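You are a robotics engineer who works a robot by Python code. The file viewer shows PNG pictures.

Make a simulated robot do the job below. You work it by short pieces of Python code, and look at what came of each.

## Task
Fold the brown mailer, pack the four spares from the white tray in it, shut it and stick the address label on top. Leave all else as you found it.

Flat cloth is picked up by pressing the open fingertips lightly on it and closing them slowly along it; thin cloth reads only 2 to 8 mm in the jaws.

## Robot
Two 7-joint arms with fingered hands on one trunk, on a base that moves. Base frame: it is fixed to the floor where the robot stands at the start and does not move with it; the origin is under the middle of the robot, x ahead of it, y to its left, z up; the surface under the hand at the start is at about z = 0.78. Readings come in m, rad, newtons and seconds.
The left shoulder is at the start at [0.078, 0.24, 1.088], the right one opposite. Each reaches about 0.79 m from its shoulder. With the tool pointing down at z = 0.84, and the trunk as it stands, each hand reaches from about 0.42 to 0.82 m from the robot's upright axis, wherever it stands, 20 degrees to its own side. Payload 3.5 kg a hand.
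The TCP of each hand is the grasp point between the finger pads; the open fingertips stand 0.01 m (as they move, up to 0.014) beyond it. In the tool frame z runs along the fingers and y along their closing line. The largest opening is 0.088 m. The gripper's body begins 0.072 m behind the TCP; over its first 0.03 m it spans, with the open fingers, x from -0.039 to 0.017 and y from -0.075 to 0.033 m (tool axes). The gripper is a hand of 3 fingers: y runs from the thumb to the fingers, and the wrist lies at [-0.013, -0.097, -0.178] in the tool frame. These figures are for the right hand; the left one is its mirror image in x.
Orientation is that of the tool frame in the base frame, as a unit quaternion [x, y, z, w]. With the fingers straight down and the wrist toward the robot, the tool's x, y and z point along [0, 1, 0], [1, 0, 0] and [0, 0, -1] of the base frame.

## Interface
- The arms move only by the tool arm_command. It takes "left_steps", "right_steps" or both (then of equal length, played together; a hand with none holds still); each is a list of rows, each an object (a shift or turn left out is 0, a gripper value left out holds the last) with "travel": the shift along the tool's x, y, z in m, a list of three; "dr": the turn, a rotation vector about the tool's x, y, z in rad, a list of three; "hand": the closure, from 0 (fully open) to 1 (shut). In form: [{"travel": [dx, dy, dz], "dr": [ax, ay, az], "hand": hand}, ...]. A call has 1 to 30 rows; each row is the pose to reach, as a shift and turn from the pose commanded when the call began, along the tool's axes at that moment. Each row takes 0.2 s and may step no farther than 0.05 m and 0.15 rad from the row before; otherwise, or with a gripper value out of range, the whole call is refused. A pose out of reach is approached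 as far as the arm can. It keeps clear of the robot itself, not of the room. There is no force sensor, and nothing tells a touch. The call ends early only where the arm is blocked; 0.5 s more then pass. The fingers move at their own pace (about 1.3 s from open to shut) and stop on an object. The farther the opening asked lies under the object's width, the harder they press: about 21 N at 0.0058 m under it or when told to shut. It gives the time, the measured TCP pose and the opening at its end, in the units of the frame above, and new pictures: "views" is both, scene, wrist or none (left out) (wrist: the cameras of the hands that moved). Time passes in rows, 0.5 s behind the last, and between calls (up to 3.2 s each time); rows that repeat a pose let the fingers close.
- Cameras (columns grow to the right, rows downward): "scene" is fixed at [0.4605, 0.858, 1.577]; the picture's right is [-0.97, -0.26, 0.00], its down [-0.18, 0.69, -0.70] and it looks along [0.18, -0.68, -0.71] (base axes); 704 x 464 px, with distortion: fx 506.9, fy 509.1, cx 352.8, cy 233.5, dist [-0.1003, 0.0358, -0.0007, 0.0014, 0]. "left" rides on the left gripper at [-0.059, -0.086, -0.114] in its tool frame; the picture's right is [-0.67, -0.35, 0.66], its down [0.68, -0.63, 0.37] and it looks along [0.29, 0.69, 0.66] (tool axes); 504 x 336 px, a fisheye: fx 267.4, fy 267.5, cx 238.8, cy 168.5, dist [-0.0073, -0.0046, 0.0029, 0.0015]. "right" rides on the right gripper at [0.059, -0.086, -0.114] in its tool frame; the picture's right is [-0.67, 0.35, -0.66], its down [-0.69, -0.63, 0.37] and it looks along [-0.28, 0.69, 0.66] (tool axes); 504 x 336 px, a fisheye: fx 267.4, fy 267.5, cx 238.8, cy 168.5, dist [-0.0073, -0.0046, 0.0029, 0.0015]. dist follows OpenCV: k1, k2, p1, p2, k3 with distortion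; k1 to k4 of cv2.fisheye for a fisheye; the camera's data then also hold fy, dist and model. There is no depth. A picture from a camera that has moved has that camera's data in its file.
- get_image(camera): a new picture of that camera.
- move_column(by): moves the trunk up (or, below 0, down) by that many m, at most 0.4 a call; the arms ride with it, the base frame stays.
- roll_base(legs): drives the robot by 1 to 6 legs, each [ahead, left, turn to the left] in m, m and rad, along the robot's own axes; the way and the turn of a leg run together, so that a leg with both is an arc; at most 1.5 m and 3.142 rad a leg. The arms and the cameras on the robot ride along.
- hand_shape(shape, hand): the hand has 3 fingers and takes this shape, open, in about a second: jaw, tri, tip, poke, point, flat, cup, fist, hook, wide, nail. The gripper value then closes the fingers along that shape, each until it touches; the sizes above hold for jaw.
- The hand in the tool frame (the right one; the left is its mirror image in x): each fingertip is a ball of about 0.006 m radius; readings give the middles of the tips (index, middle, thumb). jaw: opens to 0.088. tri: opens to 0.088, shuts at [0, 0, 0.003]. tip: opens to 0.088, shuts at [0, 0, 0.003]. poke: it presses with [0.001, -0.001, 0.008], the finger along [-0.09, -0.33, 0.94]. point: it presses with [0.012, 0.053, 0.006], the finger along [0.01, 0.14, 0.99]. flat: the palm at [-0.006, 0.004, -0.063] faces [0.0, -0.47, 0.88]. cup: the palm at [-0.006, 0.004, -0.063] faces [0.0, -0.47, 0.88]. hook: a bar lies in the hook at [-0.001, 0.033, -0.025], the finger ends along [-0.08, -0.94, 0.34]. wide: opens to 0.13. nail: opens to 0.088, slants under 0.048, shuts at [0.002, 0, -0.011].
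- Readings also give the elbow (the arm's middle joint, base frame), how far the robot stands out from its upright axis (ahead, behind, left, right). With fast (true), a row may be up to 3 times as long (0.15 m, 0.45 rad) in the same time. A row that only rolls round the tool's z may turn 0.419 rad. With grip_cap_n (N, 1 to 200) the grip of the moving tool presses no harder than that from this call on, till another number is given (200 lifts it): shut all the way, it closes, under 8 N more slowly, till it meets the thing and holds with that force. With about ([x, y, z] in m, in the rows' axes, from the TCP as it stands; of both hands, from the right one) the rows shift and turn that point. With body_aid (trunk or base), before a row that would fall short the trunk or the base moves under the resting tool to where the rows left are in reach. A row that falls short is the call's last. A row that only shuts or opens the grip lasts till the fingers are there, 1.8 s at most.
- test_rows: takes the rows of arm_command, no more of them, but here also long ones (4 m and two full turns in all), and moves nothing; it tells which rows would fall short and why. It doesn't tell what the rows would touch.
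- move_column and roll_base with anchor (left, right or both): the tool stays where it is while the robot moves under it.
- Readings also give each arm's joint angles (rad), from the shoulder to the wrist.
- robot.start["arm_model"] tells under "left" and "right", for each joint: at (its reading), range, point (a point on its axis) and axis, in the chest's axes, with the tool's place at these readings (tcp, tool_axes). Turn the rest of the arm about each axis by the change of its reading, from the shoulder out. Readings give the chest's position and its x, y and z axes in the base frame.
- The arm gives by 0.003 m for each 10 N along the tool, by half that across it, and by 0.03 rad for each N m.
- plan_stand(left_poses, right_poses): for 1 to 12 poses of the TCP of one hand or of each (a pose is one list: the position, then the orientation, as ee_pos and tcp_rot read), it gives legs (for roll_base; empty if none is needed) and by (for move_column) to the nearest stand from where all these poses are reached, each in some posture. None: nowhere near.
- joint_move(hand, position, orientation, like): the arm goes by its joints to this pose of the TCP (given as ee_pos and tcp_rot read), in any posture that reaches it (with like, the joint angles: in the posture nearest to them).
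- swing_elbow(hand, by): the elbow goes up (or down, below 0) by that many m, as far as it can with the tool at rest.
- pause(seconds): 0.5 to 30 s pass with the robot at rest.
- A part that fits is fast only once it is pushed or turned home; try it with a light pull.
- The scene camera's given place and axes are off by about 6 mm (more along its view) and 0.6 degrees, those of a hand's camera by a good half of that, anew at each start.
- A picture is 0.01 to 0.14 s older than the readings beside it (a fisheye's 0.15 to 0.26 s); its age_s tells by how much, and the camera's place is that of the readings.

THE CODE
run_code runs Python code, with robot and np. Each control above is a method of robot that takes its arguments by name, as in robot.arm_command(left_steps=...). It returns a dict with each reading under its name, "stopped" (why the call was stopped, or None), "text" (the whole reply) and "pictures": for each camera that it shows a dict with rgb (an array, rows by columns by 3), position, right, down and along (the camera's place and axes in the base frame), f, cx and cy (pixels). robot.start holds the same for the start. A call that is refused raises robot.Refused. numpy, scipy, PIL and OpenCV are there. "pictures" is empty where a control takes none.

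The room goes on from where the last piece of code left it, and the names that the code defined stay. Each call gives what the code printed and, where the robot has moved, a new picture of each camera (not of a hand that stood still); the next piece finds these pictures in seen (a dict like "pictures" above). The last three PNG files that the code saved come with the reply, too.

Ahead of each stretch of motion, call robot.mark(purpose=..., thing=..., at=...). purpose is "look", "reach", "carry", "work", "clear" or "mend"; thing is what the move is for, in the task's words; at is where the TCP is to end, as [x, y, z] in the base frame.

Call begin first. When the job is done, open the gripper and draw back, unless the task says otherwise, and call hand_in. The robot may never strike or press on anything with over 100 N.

Request:
begin()

```text
The code runs in /workdir/runs/start0.
clock: 0.0
left_ee_pos: [0.429, 0.3205, 1.0358]
left_tcp_rot: [0.707, 0.707, -0.001, -0.001]
left_finger_gap: 0.0879
left_shape: jaw
left_fingertips: [[-0.0041, 0.0487, 0.0017], [0.0088, 0.0502, 0.0033], [0.0002, -0.0498, 0.0013]]
left_joint angles: [0.342, 1.784, 0.276, 2.283, 1.953, -1.552, 1.349]
left_elbow: [0.1257, 0.5298, 1.1593]
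right_ee_pos: [0.5476, -0.1398, 1.056]
right_tcp_rot: [0.707, 0.707, -0.001, -0.001]
right_finger_gap: 0.0875
right_shape: jaw
right_fingertips: [[0.0046, 0.0485, 0.0018], [-0.0089, 0.0498, 0.0032], [0.0001, -0.0498, 0.0002]]
right_joint angles: [2.133, 1.183, -1.553, 1.93, -2.175, 1.497, -2.304]
right_elbow: [0.3045, -0.4043, 1.2455]
trunk travel left (down, up): [-0.175, 0.28]
robot x, y, heading: [-0.0007, -0.0009, -0.005]
stands out: [0.611, 0.23, 0.602, 0.47]
chest position: [0.0348, 0.0016, 1.0957]
chest axes: [[0.9781, -0.0001, -0.208], [0.0, 1.0, -0.0007], [0.208, 0.0007, 0.9781]]
at 0 s; pictures: scene, right, left
```

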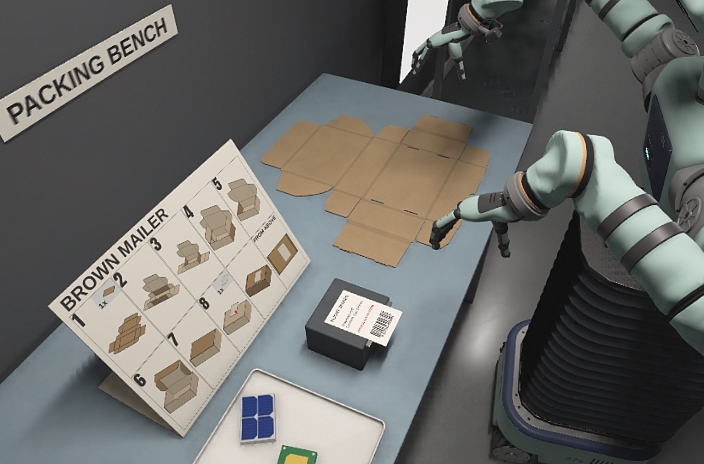

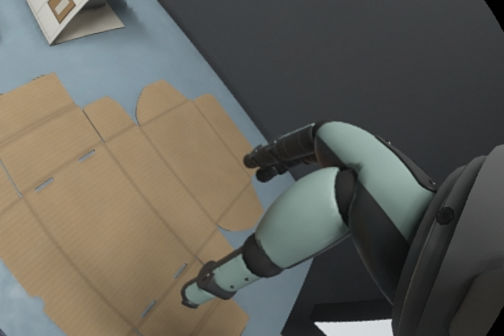

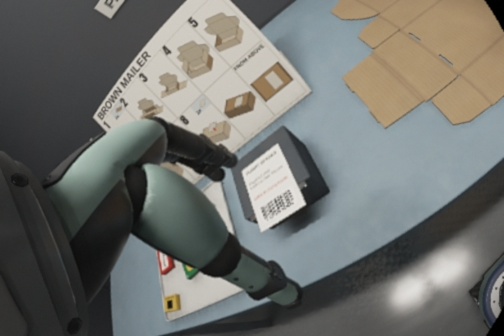

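```python
import cv2, os
from PIL import Image
print(robot.start.keys())
P=robot.start['pictures']
for k,v in P.items():
    print(k,{a:(b if a!='rgb' else b.shape) for a,b in v.items()})
def crop(img,x0,y0,x1,y1,s,name):
    im=Image.fromarray(np.asarray(img).astype(np.uint8)).crop((x0,y0,x1,y1)).resize((int((x1-x0)*s),int((y1-y0)*s)),Image.LANCZOS)
    im.save(name)
crop(P['scene']['rgb'],40,130,320,440,4,'a.png')
crop(P['scene']['rgb'],250,100,510,280,5,'b.png')
crop(P['left']['rgb'],80,0,340,200,5,'c.png')
print(robot.start['arm_model'])
print([x for x in dir(robot) if not x.startswith('_')])
```

```text
dict_keys(['stopped', 'text', 'clock', 'left_ee_pos', 'left_tcp_rot', 'left_finger_gap', 'left_shape', 'left_fingertips', 'left_joint angles', 'left_elbow', 'right_ee_pos', 'right_tcp_rot', 'right_finger_gap', 'right_shape', 'right_fingertips', 'right_joint angles', 'right_elbow', 'trunk travel left (down, up)', 'robot x, y, heading', 'stands out', 'chest position', 'chest axes', 'pictures', 'arm_model'])
scene {'position': array([0.4605, 0.858 , 1.577 ]), 'right': array([-0.9656, -0.2601,  0.    ]), 'down': array([-0.1849,  0.6862, -0.7035]), 'along': array([ 0.183 , -0.6793, -0.7107]), 'f': 506.9, 'cx': 352.8, 'cy': 233.5, 'fy': 509.1, 'dist': array([-0.1003,  0.0358, -0.0007,  0.0014,  0.    ]), 'model': 'radial', 'age_s': 0.04, 'rgb': (464, 704, 3)}
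right {'position': array([ 0.4629, -0.0809,  1.1683]), 'right': array([ 0.3487, -0.67  ,  0.6553]), 'down': array([-0.6303, -0.6851, -0.3651]), 'along': array([ 0.6936, -0.2857, -0.6613]), 'f': 267.4, 'cx': 238.8, 'cy': 168.5, 'fy': 267.5, 'dist': array([-0.0073, -0.0046,  0.0029,  0.0015]), 'model': 'fisheye', 'age_s': 0.193, 'rgb': (336, 504, 3)}
left {'position': array([0.3435, 0.2617, 1.1484]), 'right': array([-0.3475, -0.6707, -0.6552]), 'down': array([-0.6301,  0.6845, -0.3666]), 'along': array([ 0.6945,  0.2854, -0.6605]), 'f': 267.4, 'cx': 238.8, 'cy': 168.5, 'fy': 267.5, 'dist': array([-0.0073, -0.0046,  0.0029,  0.0015]), 'model': 'fisheye', 'age_s': 0.191, 'rgb': (336, 504, 3)}
{'left': {'at': [0.34174, 1.78338, 0.27629, 2.28376, 1.95285, -1.55125, 1.34879], 'range': [[-1.15192, 2.96706], [-0.40143, 2.56563], [-2.56563, 2.56563], [0.03491, 2.51327], [-2.86234, 2.86234], [-2.86234, 2.86234], [-3.00197, 3.00197]], 'point': [[0.0363, 0.1722, 0.0008], [0.043, 0.2393, 0.002], [0.0455, 0.3274, 0.0215], [0.075, 0.5289, 0.0834], [0.1456, 0.4787, 0.1247], [0.2616, 0.3328, 0.1798], [0.3032, 0.3329, 0.1438]], 'axis': [[0.0011, -0.9551, -0.2962], [0.9412, -0.0991, 0.3231], [-0.0284, -0.9758, -0.2167], [0.5807, 0.1603, -0.7982], [-0.5969, 0.7506, -0.2835], [-0.9309, -0.1914, -0.3112], [-0.7559, -0.001, 0.6547]], 'slides': [False, False, False, False, False, False, False], 'tcp': [0.3937, 0.3203, 0.0262], 'tool_axes': [[-0.0009, 1.0, 0.0005], [0.9778, 0.0008, 0.2097], [0.2097, 0.0007, -0.9778]]}, 'right': {'at': [2.13192, 1.18368, -1.55369, 1.93103, -2.17538, 1.49767, -2.30401], 'range': [[-1.15192, 2.96706], [-0.40143, 2.56563], [-2.56563, 2.56563], [0.03491, 2.51327], [-2.86234, 2.86234], [-2.86234, 2.86234], [-3.00197, 3.00197]], 'point': [[0.0363, -0.1738, 0.0005], [0.0531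, -0.2322, 0.0297], [0.1015, -0.2899, 0.0796], [0.233, -0.4035, 0.2024], [0.2919, -0.3301, 0.2208], [0.3725, -0.1532, 0.2233], [0.414, -0.1532, 0.1873]], 'axis': [[-0.0008, -0.9555, 0.2949], [0.5348, -0.2496, -0.8073], [0.5354, -0.6391, 0.5522], [-0.5459, 0.237, 0.8036], [0.4144, 0.91, 0.0131], [-0.0428, 0.5809, -0.8129], [0.7558, 0.0004, -0.6548]], 'slides': [False, False, False, False, False, False, False], 'tcp': [0.5044, -0.1404, 0.0698], 'tool_axes': [[0.0008, 1.0, 0.0015], [0.9778, -0.0011, 0.2095], [0.2095, 0.0013, -0.9778]]}}
['Refused', 'start']
at 0 s; pictures: a.png, b.png, c.png
```

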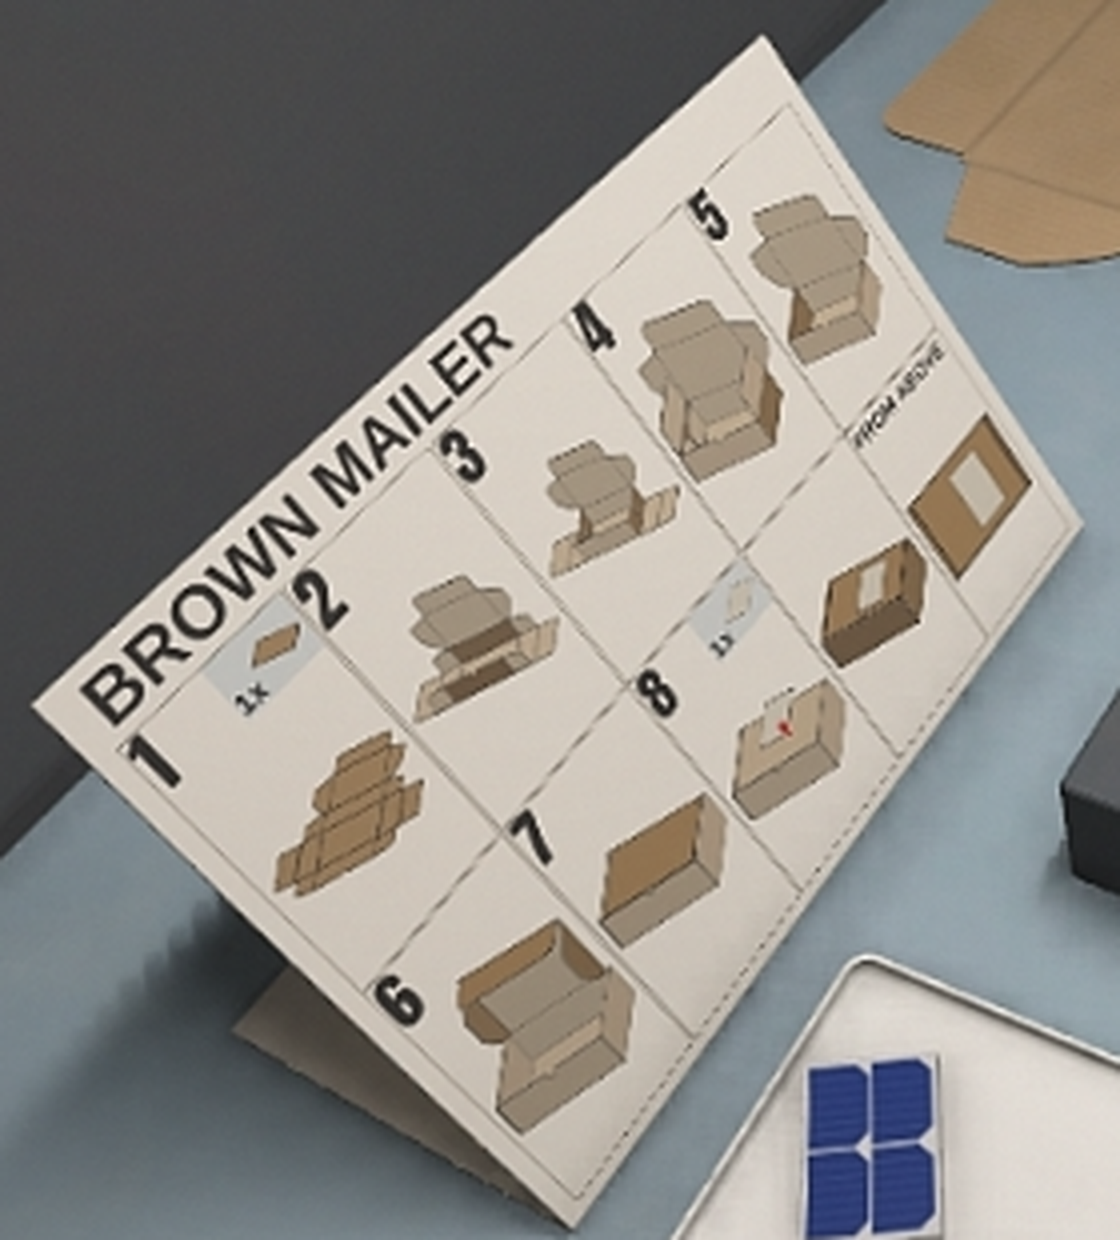

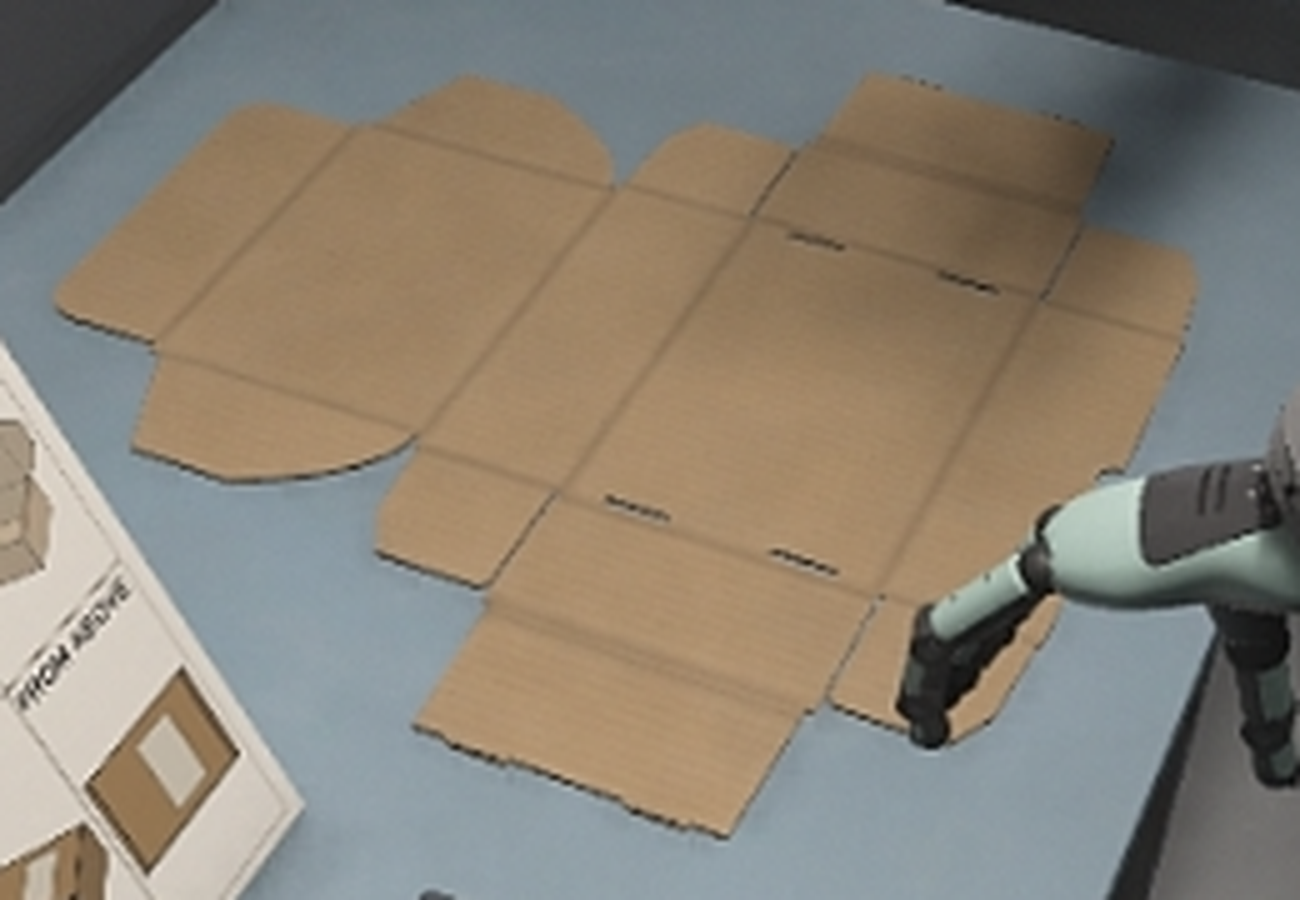

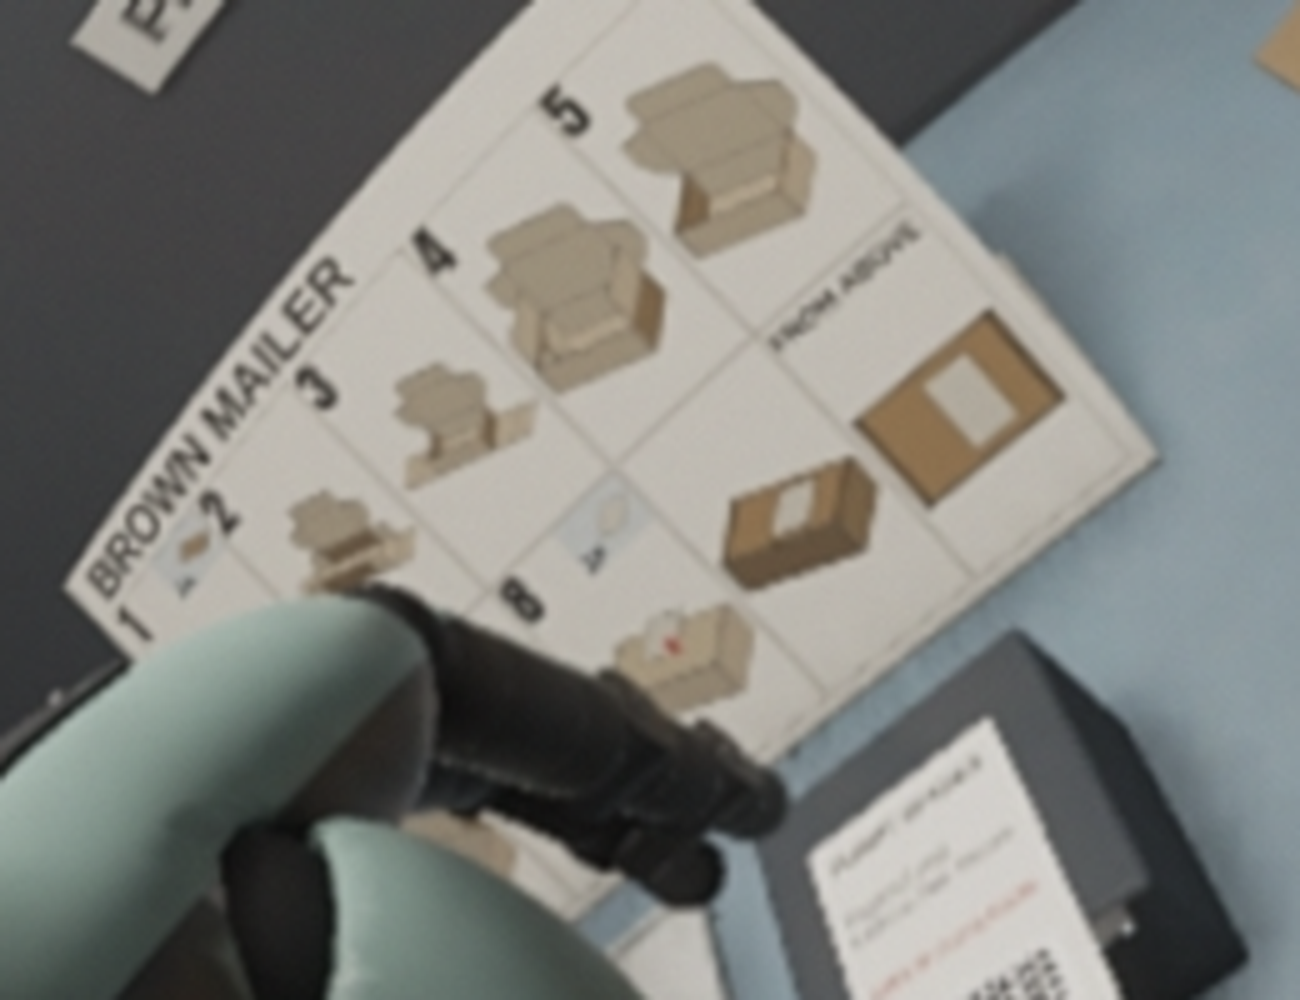

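```python
from scipy.spatial.transform import Rotation as Rot, Slerp
np.set_printoptions(precision=4,suppress=True,linewidth=150)
def camR(c): return np.array([c['right'],c['down'],c['along']],float)
def proj(c,X):
    X=np.asarray(X,float); sh=X.shape[:-1]; X=X.reshape(-1,3)
    p=(X-c['position'])@camR(c).T
    d=c['dist']
    if c['model']=='fisheye':
        r=np.hypot(p[:,0],p[:,1]); th=np.arctan2(r,p[:,2])
        td=th*(1+d[0]*th**2+d[1]*th**4+d[2]*th**6+d[3]*th**8)
        s=td/np.maximum(r,1e-9); x=p[:,0]*s; y=p[:,1]*s
        bad=th>1.45
        x[bad]=-50;y[bad]=-50
    else:
        x0=p[:,0]/p[:,2]; y0=p[:,1]/p[:,2]; r2=x0**2+y0**2
        k=1+d[0]*r2+d[1]*r2**2+d[4]*r2**3
        x=x0*k+2*d[2]*x0*y0+d[3]*(r2+2*x0**2); y=y0*k+d[2]*(r2+2*y0**2)+2*d[3]*x0*y0
    return np.stack([c['f']*x+c['cx'],c['fy']*y+c['cy']],-1).reshape(sh+(2,))
def ray(c,u,v):
    K=np.array([[c['f'],0,c['cx']],[0,c['fy'],c['cy']],[0,0,1.]])
    if c['model']=='fisheye':
        x=(u-c['cx'])/c['f']; y=(v-c['cy'])/c['fy']; td=np.hypot(x,y); d=c['dist']; th=td
        for i in range(20): th=td/(1+d[0]*th**2+d[1]*th**4+d[2]*th**6+d[3]*th**8)
        p=np.array([x/max(td,1e-9)*np.sin(th),y/max(td,1e-9)*np.sin(th),np.cos(th)])
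    else:
        q=cv2.undistortPoints(np.array([[[u,v]]],float),K,np.array(c['dist']))[0,0]; p=np.array([q[0],q[1],1.])
    w=p@camR(c); return w/np.linalg.norm(w)
def onz(c,u,v,z):
    w=ray(c,u,v); return c['position']+w*(z-c['position'][2])/w[2]
def tri(obs):
    A=np.zeros((3,3));b=np.zeros(3)
    for c,u,v in obs:
        w=ray(c,u,v);M=np.eye(3)-np.outer(w,w);A+=M;b+=M@c['position']
    X=np.linalg.solve(A,b)
    return X,[np.linalg.norm(np.cross(X-c['position'],ray(c,u,v))) for c,u,v in obs]
def topview(c,z,x0,x1,y0,y1,res,name=None,grid=0.05):
    xs=np.arange(x1,x0,-res); ys=np.arange(y1,y0,-res)
    X,Y=np.meshgrid(xs,ys,indexing='ij')
    uv=proj(c,np.stack([X,Y,np.full_like(X,z)],-1)).astype(np.float32)
    im=cv2.remap(np.ascontiguousarray(c['rgb']).astype(np.uint8),uv[...,0],uv[...,1],cv2.INTER_CUBIC)
    if grid:
        for x in np.arange(np.ceil(x0/grid)*grid,x1,grid):
            r=int(round((x1-x)/res)); cv2.putText(im,'%.2f'%x,(0,r-2),0,0.45,(255,255,0),1)
            for y in np.arange(np.ceil(y0/grid)*grid,y1,grid):
                cc=int(round((y1-y)/res)); cv2.drawMarker(im,(cc,r),(255,0,0),cv2.MARKER_CROSS,7,1)
        for y in np.arange(np.ceil(y0/grid)*grid,y1,grid):
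            cc=int(round((y1-y)/res)); cv2.putText(im,'%.2f'%y,(cc-15,12),0,0.45,(255,255,0),1)
    if name: Image.fromarray(im).save(name)
    return im
def avg(cam,n=6):
    cs=[]
    for i in range(n):
        r=robot.get_image(camera=cam); cs.append(r['pictures'][cam])
    c=dict(cs[-1]); c['rgb']=np.mean([k['rgb'].astype(float) for k in cs],0).round().astype(np.uint8); return c
r=robot.get_image(camera='scene'); print(r['text'])
S0=avg('scene');R0=avg('right');L0=avg('left')
topview(S0,0.783,0.3,0.95,-0.35,0.3,0.0006,'a.png');
topview(R0,0.783,0.3,0.95,-0.35,0.3,0.0006,'b.png');
topview(L0,0.783,0.25,0.95,-0.1,0.85,0.0008,'c.png');
```

```text
taken
at 0 s; pictures: a.png, b.png, c.png
```

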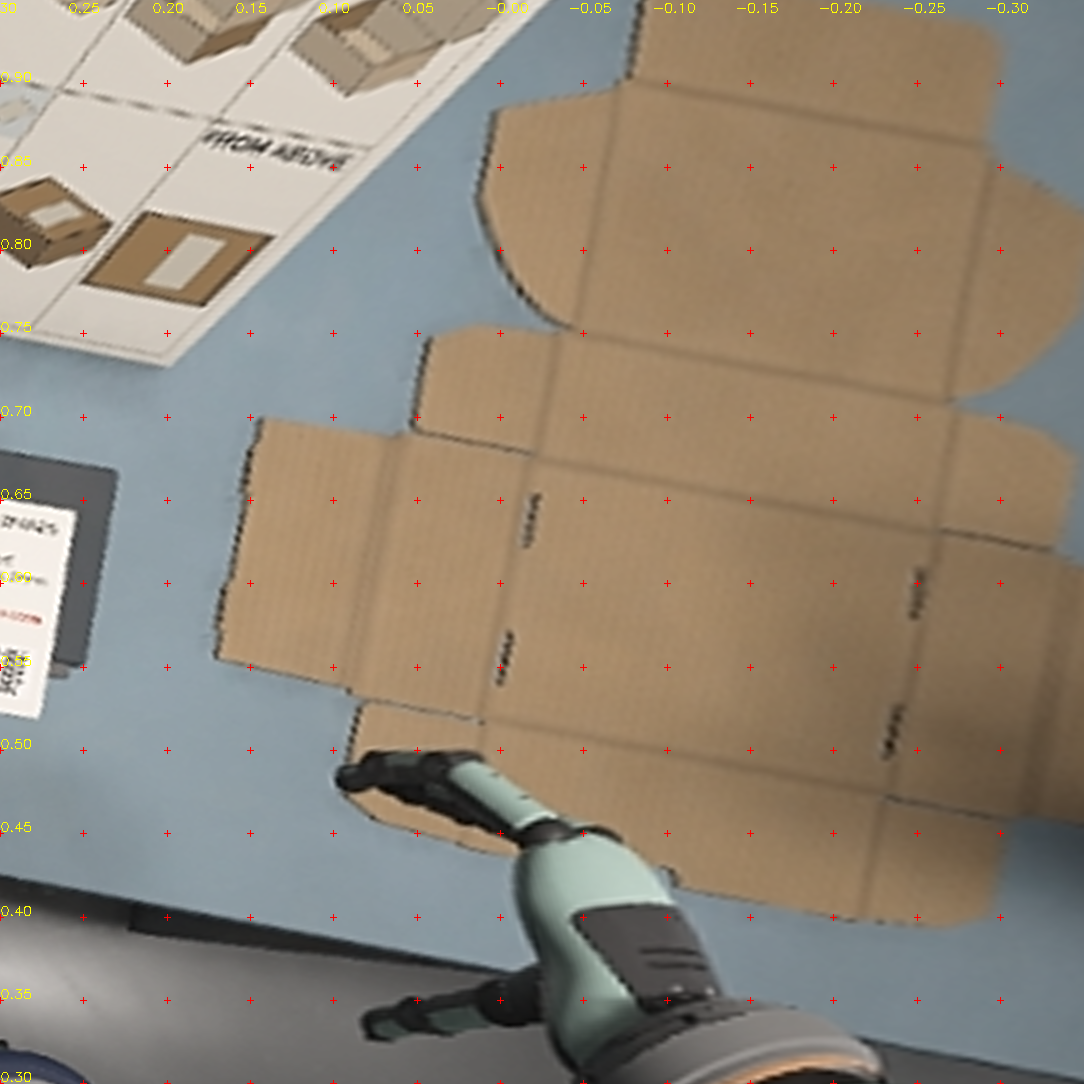

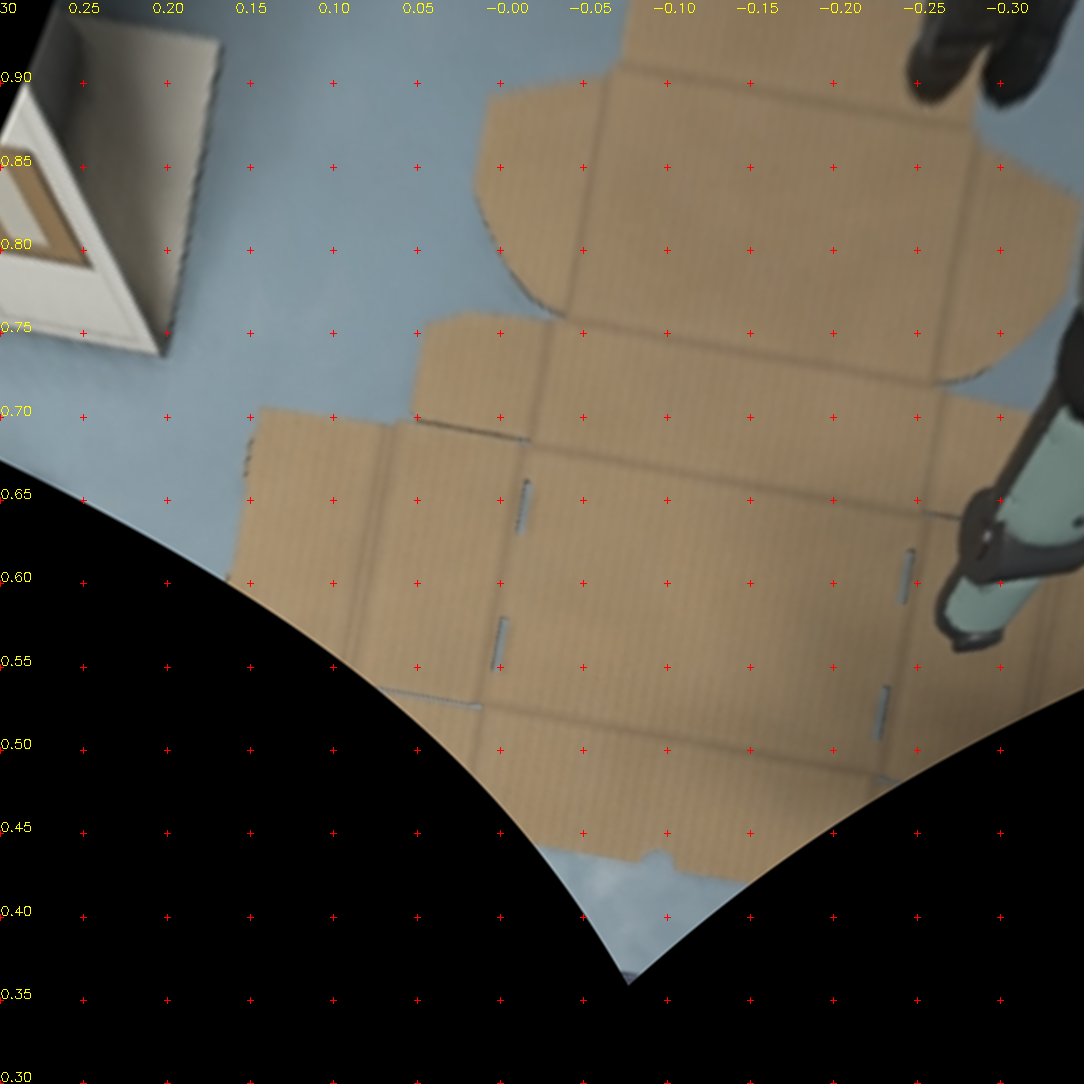

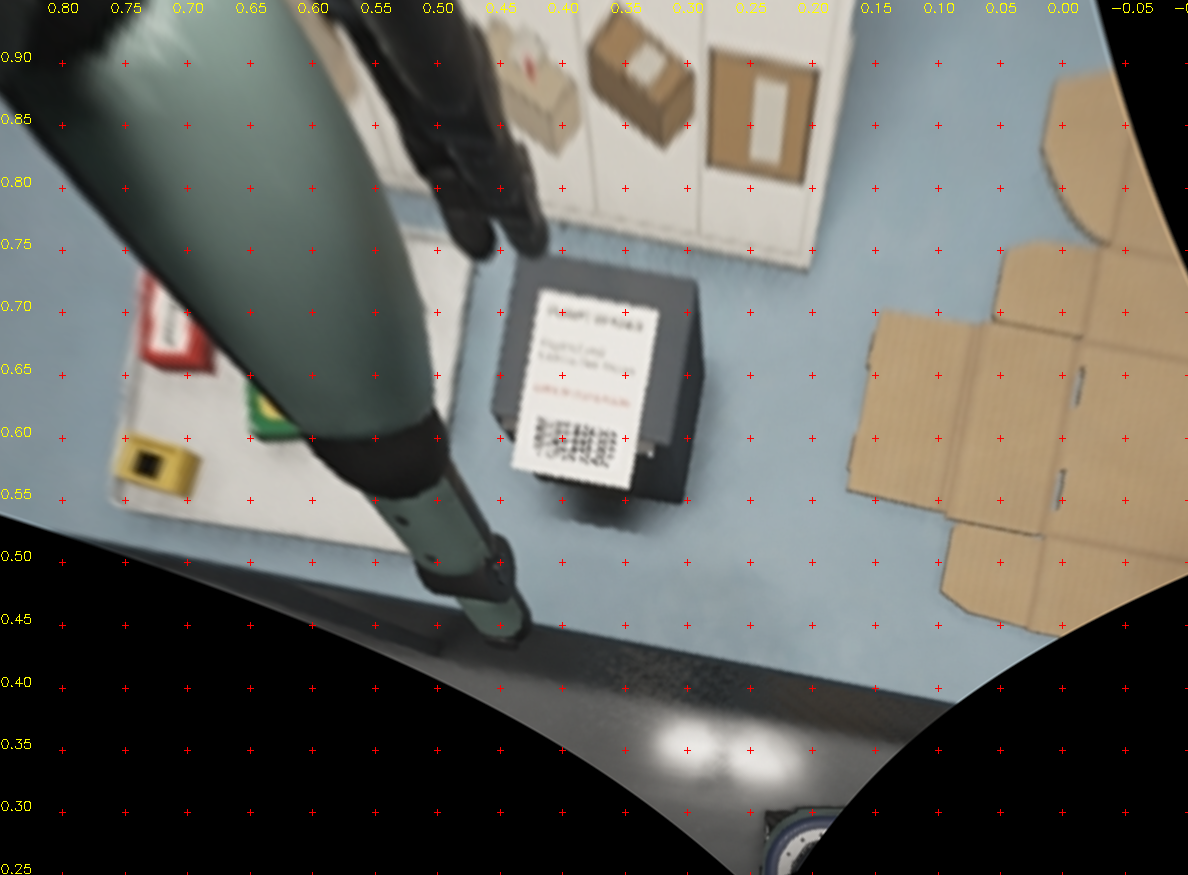

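```python
class Frame:
    def __init__(s,x,y,z,yaw): s.o=np.array([x,y,z],float); s.yaw=yaw; s.R=Rot.from_euler('z',yaw).as_matrix()
    def w(s,p): return np.asarray(p,float)@s.R.T+s.o
    def l(s,p): return (np.asarray(p,float)-s.o)@s.R
def topB(c,F,h,u0,u1,v0,v1,res,name=None,grid=0.02,gain=1.0):
    us=np.arange(u1,u0,-res); vs=np.arange(v1,v0,-res)
    U,V=np.meshgrid(us,vs,indexing='ij')
    uv=proj(c,F.w(np.stack([U,V,np.full_like(U,h)],-1))).astype(np.float32)
    im=cv2.remap(np.ascontiguousarray(c['rgb']).astype(np.uint8),uv[...,0],uv[...,1],cv2.INTER_CUBIC)
    if gain!=1.0: im=np.clip((im.astype(float)-im.mean())*gain+128,0,255).astype(np.uint8)
    if grid:
        for x in np.arange(np.ceil(u0/grid)*grid,u1,grid):
            r=int(round((u1-x)/res)); cv2.putText(im,'%d'%round(x*1000),(0,r+4),0,0.4,(255,255,0),1)
            for y in np.arange(np.ceil(v0/grid)*grid,v1,grid):
                cc=int(round((v1-y)/res)); cv2.drawMarker(im,(cc,r),(255,0,0),cv2.MARKER_CROSS,5,1)
        for y in np.arange(np.ceil(v0/grid)*grid,v1,grid):
            cc=int(round((v1-y)/res)); cv2.putText(im,'%d'%round(y*1000),(cc-12,12),0,0.35,(255,255,0),1)
    if name: Image.fromarray(im).save(name)
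    return im
B=Frame(0.583,-0.121,0.78,np.radians(-10.4))
topB(R0,B,0.003,-0.2,0.4,-0.31,0.31,0.0005,'a.png',gain=1.6);
topB(S0,B,0.003,-0.23,0.4,-0.31,0.31,0.0005,'b.png',gain=1.6);
topB(L0,B,0.003,-0.23,0.4,-0.05,0.31,0.0005,'c.png',gain=1.6);
```

```text
at 0 s; pictures: a.png, b.png, c.png
```

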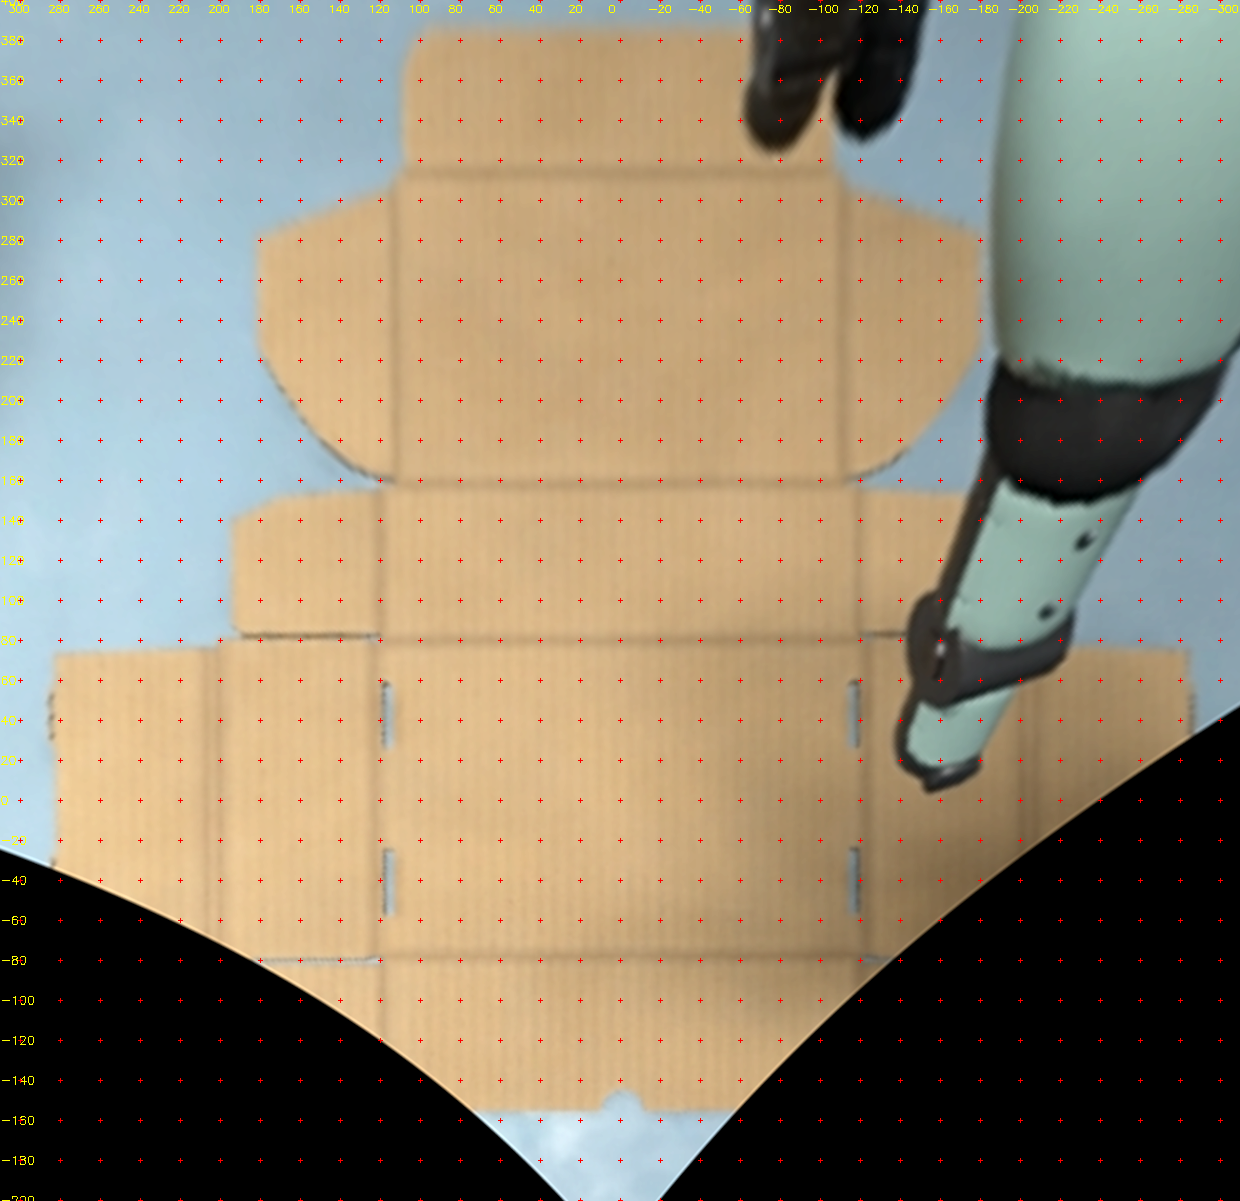

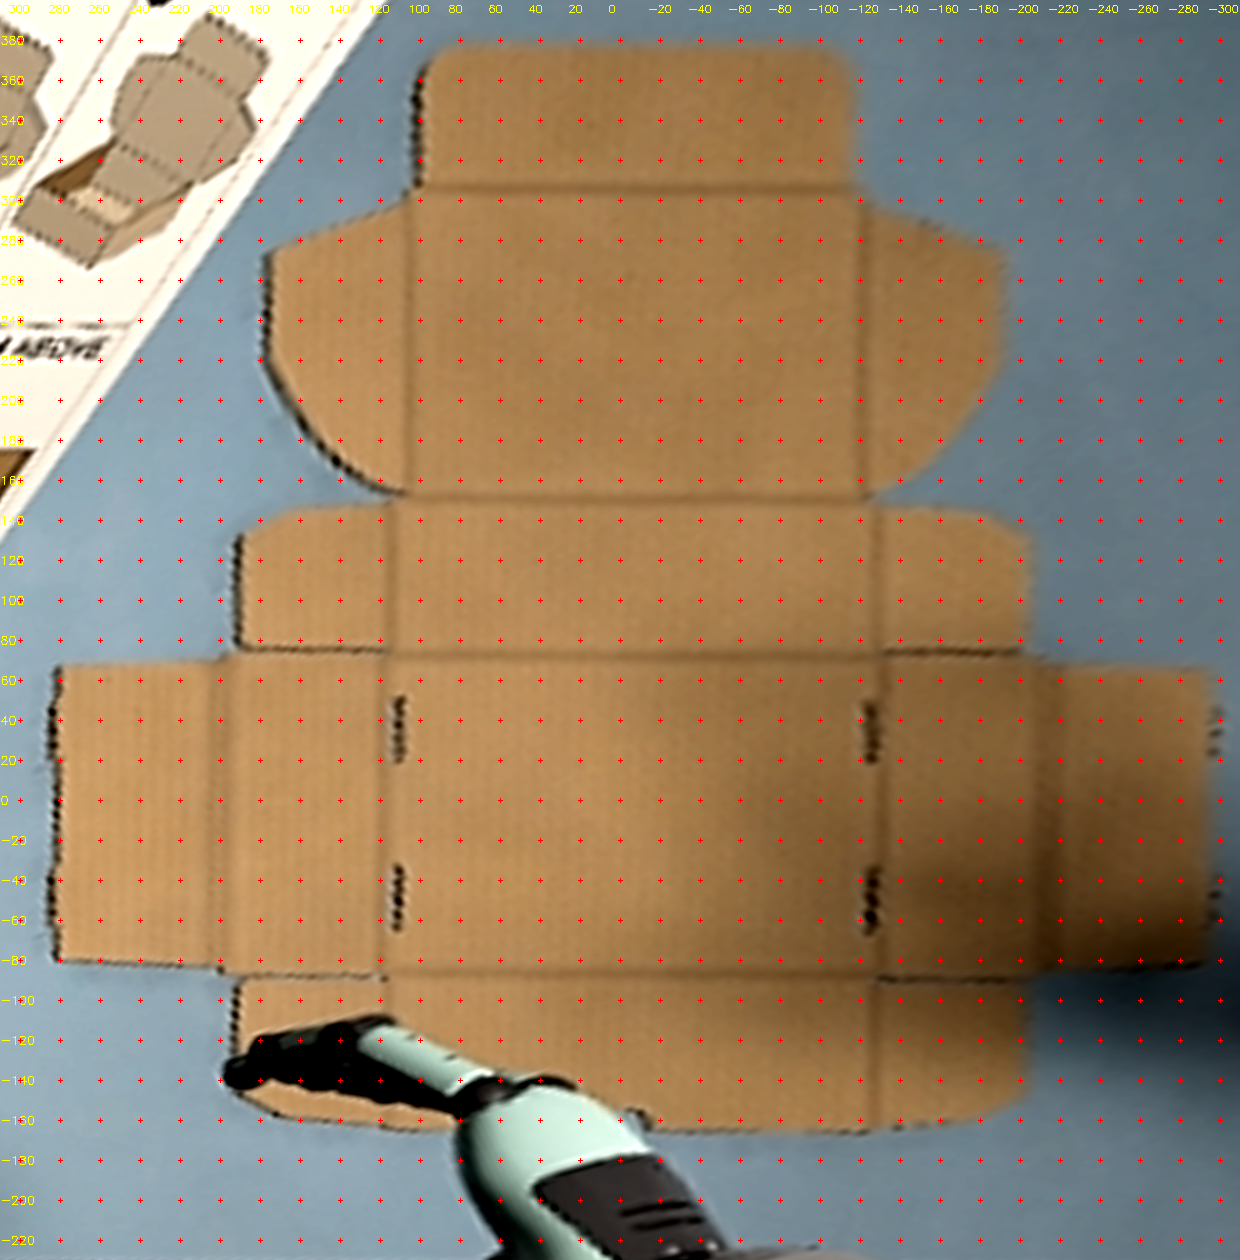

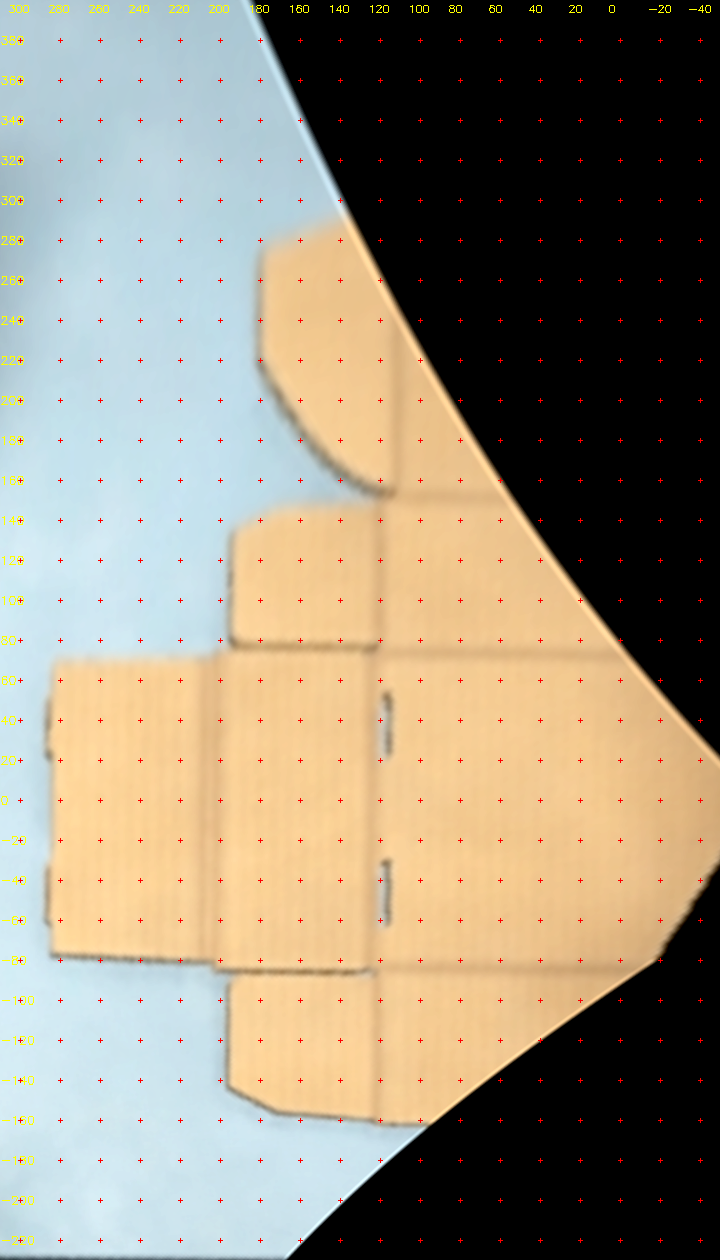

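```python
ST={k:v for k,v in robot.start.items()}
CMD={h:(np.array(ST[h+'_ee_pos'],float),Rot.from_quat(ST[h+'_tcp_rot']).as_matrix()) for h in ('left','right')}
GRIP={'left':0.0,'right':0.0}
R00=np.array([[0,1,0],[1,0,0],[0,0,-1.]]).T
def ori(az,pitch=0,roll=0,F=None):
    F=F or B
    return F.R@Rot.from_euler('z',az,degrees=True).as_matrix()@R00@Rot.from_euler('y',roll,degrees=True).as_matrix()@Rot.from_euler('x',-pitch,degrees=True).as_matrix()
def mm(*a): return np.array(a,float)/1000
def W(u,v,h): return B.w(mm(u,v,h))
def Lb(p): return (B.l(p)*1000).round(1)
def dense(hand,wps,step=0.035,rstep=0.13,start=None):
    """wps: list of (pos,R,grip[,step]); straight legs cut into rows"""
    p,R=start or CMD[hand]; g=GRIP[hand]; out=[]
    for w in wps:
        q,Q,gg=w[0],w[1],w[2]; s=w[3] if len(w)>3 else step
        if Q is None: Q=R
        if q is None: q=p
        if gg is None: gg=g
        rv=Rot.from_matrix(R.T@Q).as_rotvec()
        n=max(1,int(np.ceil(max(np.linalg.norm(q-p)/s,np.linalg.norm(rv)/rstep)-1e-6)))
        for i in range(1,n+1):
            t=i/n; out.append((p+(q-p)*t,R@Rot.from_rotvec(rv*t).as_matrix(),g+(gg-g)*t))
        p,R,g=np.array(q,float),Q,gg
    return out
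def torows(hand,seq):
    p,R=CMD[hand]
    return [{'travel':[float(x) for x in R.T@(q-p)],'dr':[float(x) for x in Rot.from_matrix(R.T@Q).as_rotvec()],'hand':float(np.clip(g,0,1))} for q,Q,g in seq]
def stretch(hand,seq,n):
    if len(seq)==n: return seq
    full=[(CMD[hand][0],CMD[hand][1],GRIP[hand])]+list(seq); out=[]
    for i in range(1,n+1):
        t=i/n*len(seq); k=min(int(t),len(seq)-1); f=t-k; a,b=full[k],full[k+1]
        out.append((a[0]+(b[0]-a[0])*f,a[1]@Rot.from_rotvec(Rot.from_matrix(a[1].T@b[1]).as_rotvec()*f).as_matrix(),a[2]+(b[2]-a[2])*f))
    return out
LOG=[]
def meas(h): return np.array(ST[h+'_ee_pos'],float),Rot.from_quat(ST[h+'_tcp_rot']).as_matrix()
def tips(h):
    p,R=meas(h); return p+np.array(ST[h+'_fingertips'])@R.T
def upd(r):
    for k,v in r.items():
        if k not in('pictures',): ST[k]=v
def report(hs=('left','right')):
    for h in hs:
        p,R=meas(h); c,C=CMD[h]
        print(h,'tcpB',Lb(p),'meas-cmd(B,mm)',((p-c)@B.R*1000).round(1),'rot err deg',np.degrees(Rot.from_matrix(R@C.T).as_rotvec()@B.R).round(1),'gap',ST[h+'_finger_gap'],'tipsB',Lb(tips(h)).tolist())
def play(left=None,right=None,views='none',pad='stretch',quiet=False,**kw):
    seqs={h:s for h,s in(('left',left),('right',right)) if s}
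    n=max(len(s) for s in seqs.values())
    for h in seqs:
        seqs[h]=stretch(h,seqs[h],n) if pad=='stretch' else list(seqs[h])+[seqs[h][-1]]*(n-len(seqs[h]))
    nch=int(np.ceil(n/30)); sz=int(np.ceil(n/nch))
    for i in range(0,n,sz):
        a={h+'_steps':torows(h,s[i:i+sz]) for h,s in seqs.items()}
        if views!='none' and i+sz>=n: a['views']=views
        r=robot.arm_command(**a,**kw); upd(r)
        for h,s in seqs.items():
            e=s[i:i+sz][-1]; CMD[h]=(np.array(e[0]),e[1]); GRIP[h]=float(np.clip(e[2],0,1))
        if r['stopped']:
            print('STOPPED',r['stopped']); print(r['text']); report(); raise RuntimeError('stopped')
    if not quiet: report(tuple(seqs))
    return r
def test(left=None,right=None):
    a={}
    for h,s in(('left',left),('right',right)):
        if s:
            if len(s)>30: s=[s[int(round(i))] for i in np.linspace(0,len(s)-1,30)]
            a[h+'_steps']=torows(h,s)
    for k in a:
        r=robot.test_rows(**{k:a[k]}); print(k,r['text'])
test(left=dense('left',[(W(0,60,70),ori(-90),0)]),right=dense('right',[(W(-160,-60,70),ori(0,15),0.5)]))
for nm,h,p,R in [('Rside','right',W(0,-285,10),ori(90,15)),('Lside','left',W(0,285,10),ori(-90,15)),('Rear','right',W(120,-190,10),ori(90,15)),('Lear','left',W(120,190,10),ori(-90,15)),('Rflap','right',W(250,-180,10),ori(90,15)),('Rflap45','right',W(200,-165,10),ori(45,15))]:
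    print(nm); test(**{h:[(p,R,0)]})
```

```text
left_steps every row is in reach
left fingertips at the last pose, as now bent (base frame): [[0.579, -0.108, 0.85], [0.593, -0.112, 0.849], [0.602, -0.012, 0.851]]
right_steps right hand would fall short: row 7, 8 (row 7: joint 3, 4, 5 at its end (1 is at the shoulder); short by 0.012 m and 0.017 rad; another posture of the arm reaches the last pose; with body_aid the robot looks for a place from which the rows are in reach)
right fingertips at the last pose, as now bent (base frame): [[0.461, -0.154, 0.861], [0.46, -0.168, 0.861], [0.366, -0.142, 0.836]]
Rside
right_steps right hand would fall short: row 1 (row 1: joint 7 at its end (1 is at the shoulder); short by 0.22 m and 0.82 rad; another posture of the arm reaches the last pose; with body_aid the robot looks for a place from which the rows are in reach)
right fingertips at the last pose, as now bent (base frame): [[0.533, -0.353, 0.801], [0.547, -0.354, 0.801], [0.521, -0.448, 0.777]]
Lside
left_steps left hand would fall short: row 1 (row 1: the arm is stretched; short by 0.009 m and 0.035 rad; the last pose is in reach with the trunk moved by -0.1 m; with body_aid the robot looks for a place from which the rows are in reach)
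left fingertips at the last pose, as now bent (base frame): [[0.62, 0.114, 0.803], [0.633, 0.111, 0.802], [0.642, 0.208, 0.778]]
Rear
right_steps right hand would fall short: row 1 (row 1: joint 7 at its end (1 is at the shoulder); short by 0.207 m and 0.838 rad; the last pose is in reach with the trunk moved by -0.15 m; with body_aid the robot looks for a place from which the rows are in reach)
right fingertips at the last pose, as now bent (base frame): [[0.669, -0.281, 0.802], [0.683, -0.283, 0.801], [0.656, -0.377, 0.777]]
Lear
left_steps left hand would fall short: row 1 (row 1: the arm is stretched; short by 0.091 m and 0.332 rad; no clear posture reaches the last pose from here; it does with the base 0.1 m ahead and 0.0 to the left and the trunk moved by -0.15; with body_aid the robot looks for a place from which the rows are in reach)
left fingertips at the last pose, as now bent (base frame): [[0.721, -0.001, 0.803], [0.734, -0.004, 0.802], [0.743, 0.093, 0.778]]
Rflap
right_steps right hand would fall short: row 1 (row 1: joint 7 at its end (1 is at the shoulder); short by 0.272 m and 0.908 rad; no clear posture reaches the last pose from here; it does with the base 0.2 m ahead and 0.0 to the left and the trunk moved by -0.15; with body_aid the robot looks for a place from which the rows are in reach)
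right fingertips at the last pose, as now bent (base frame): [[0.798, -0.295, 0.802], [0.812, -0.297, 0.801], [0.786, -0.39, 0.777]]
Rflap45
right_steps right hand would fall short: row 1 (row 1: joint 7 at its end (1 is at the shoulder); short by 0.12 m and 0.209 rad; the last pose is in reach with the trunk moved by -0.1 m; with body_aid the robot looks for a place from which the rows are in reach)
right fingertips at the last pose, as now bent (base frame): [[0.785, -0.288, 0.802], [0.794, -0.299, 0.801], [0.709, -0.347, 0.777]]
at 0 s; pictures: scene
```

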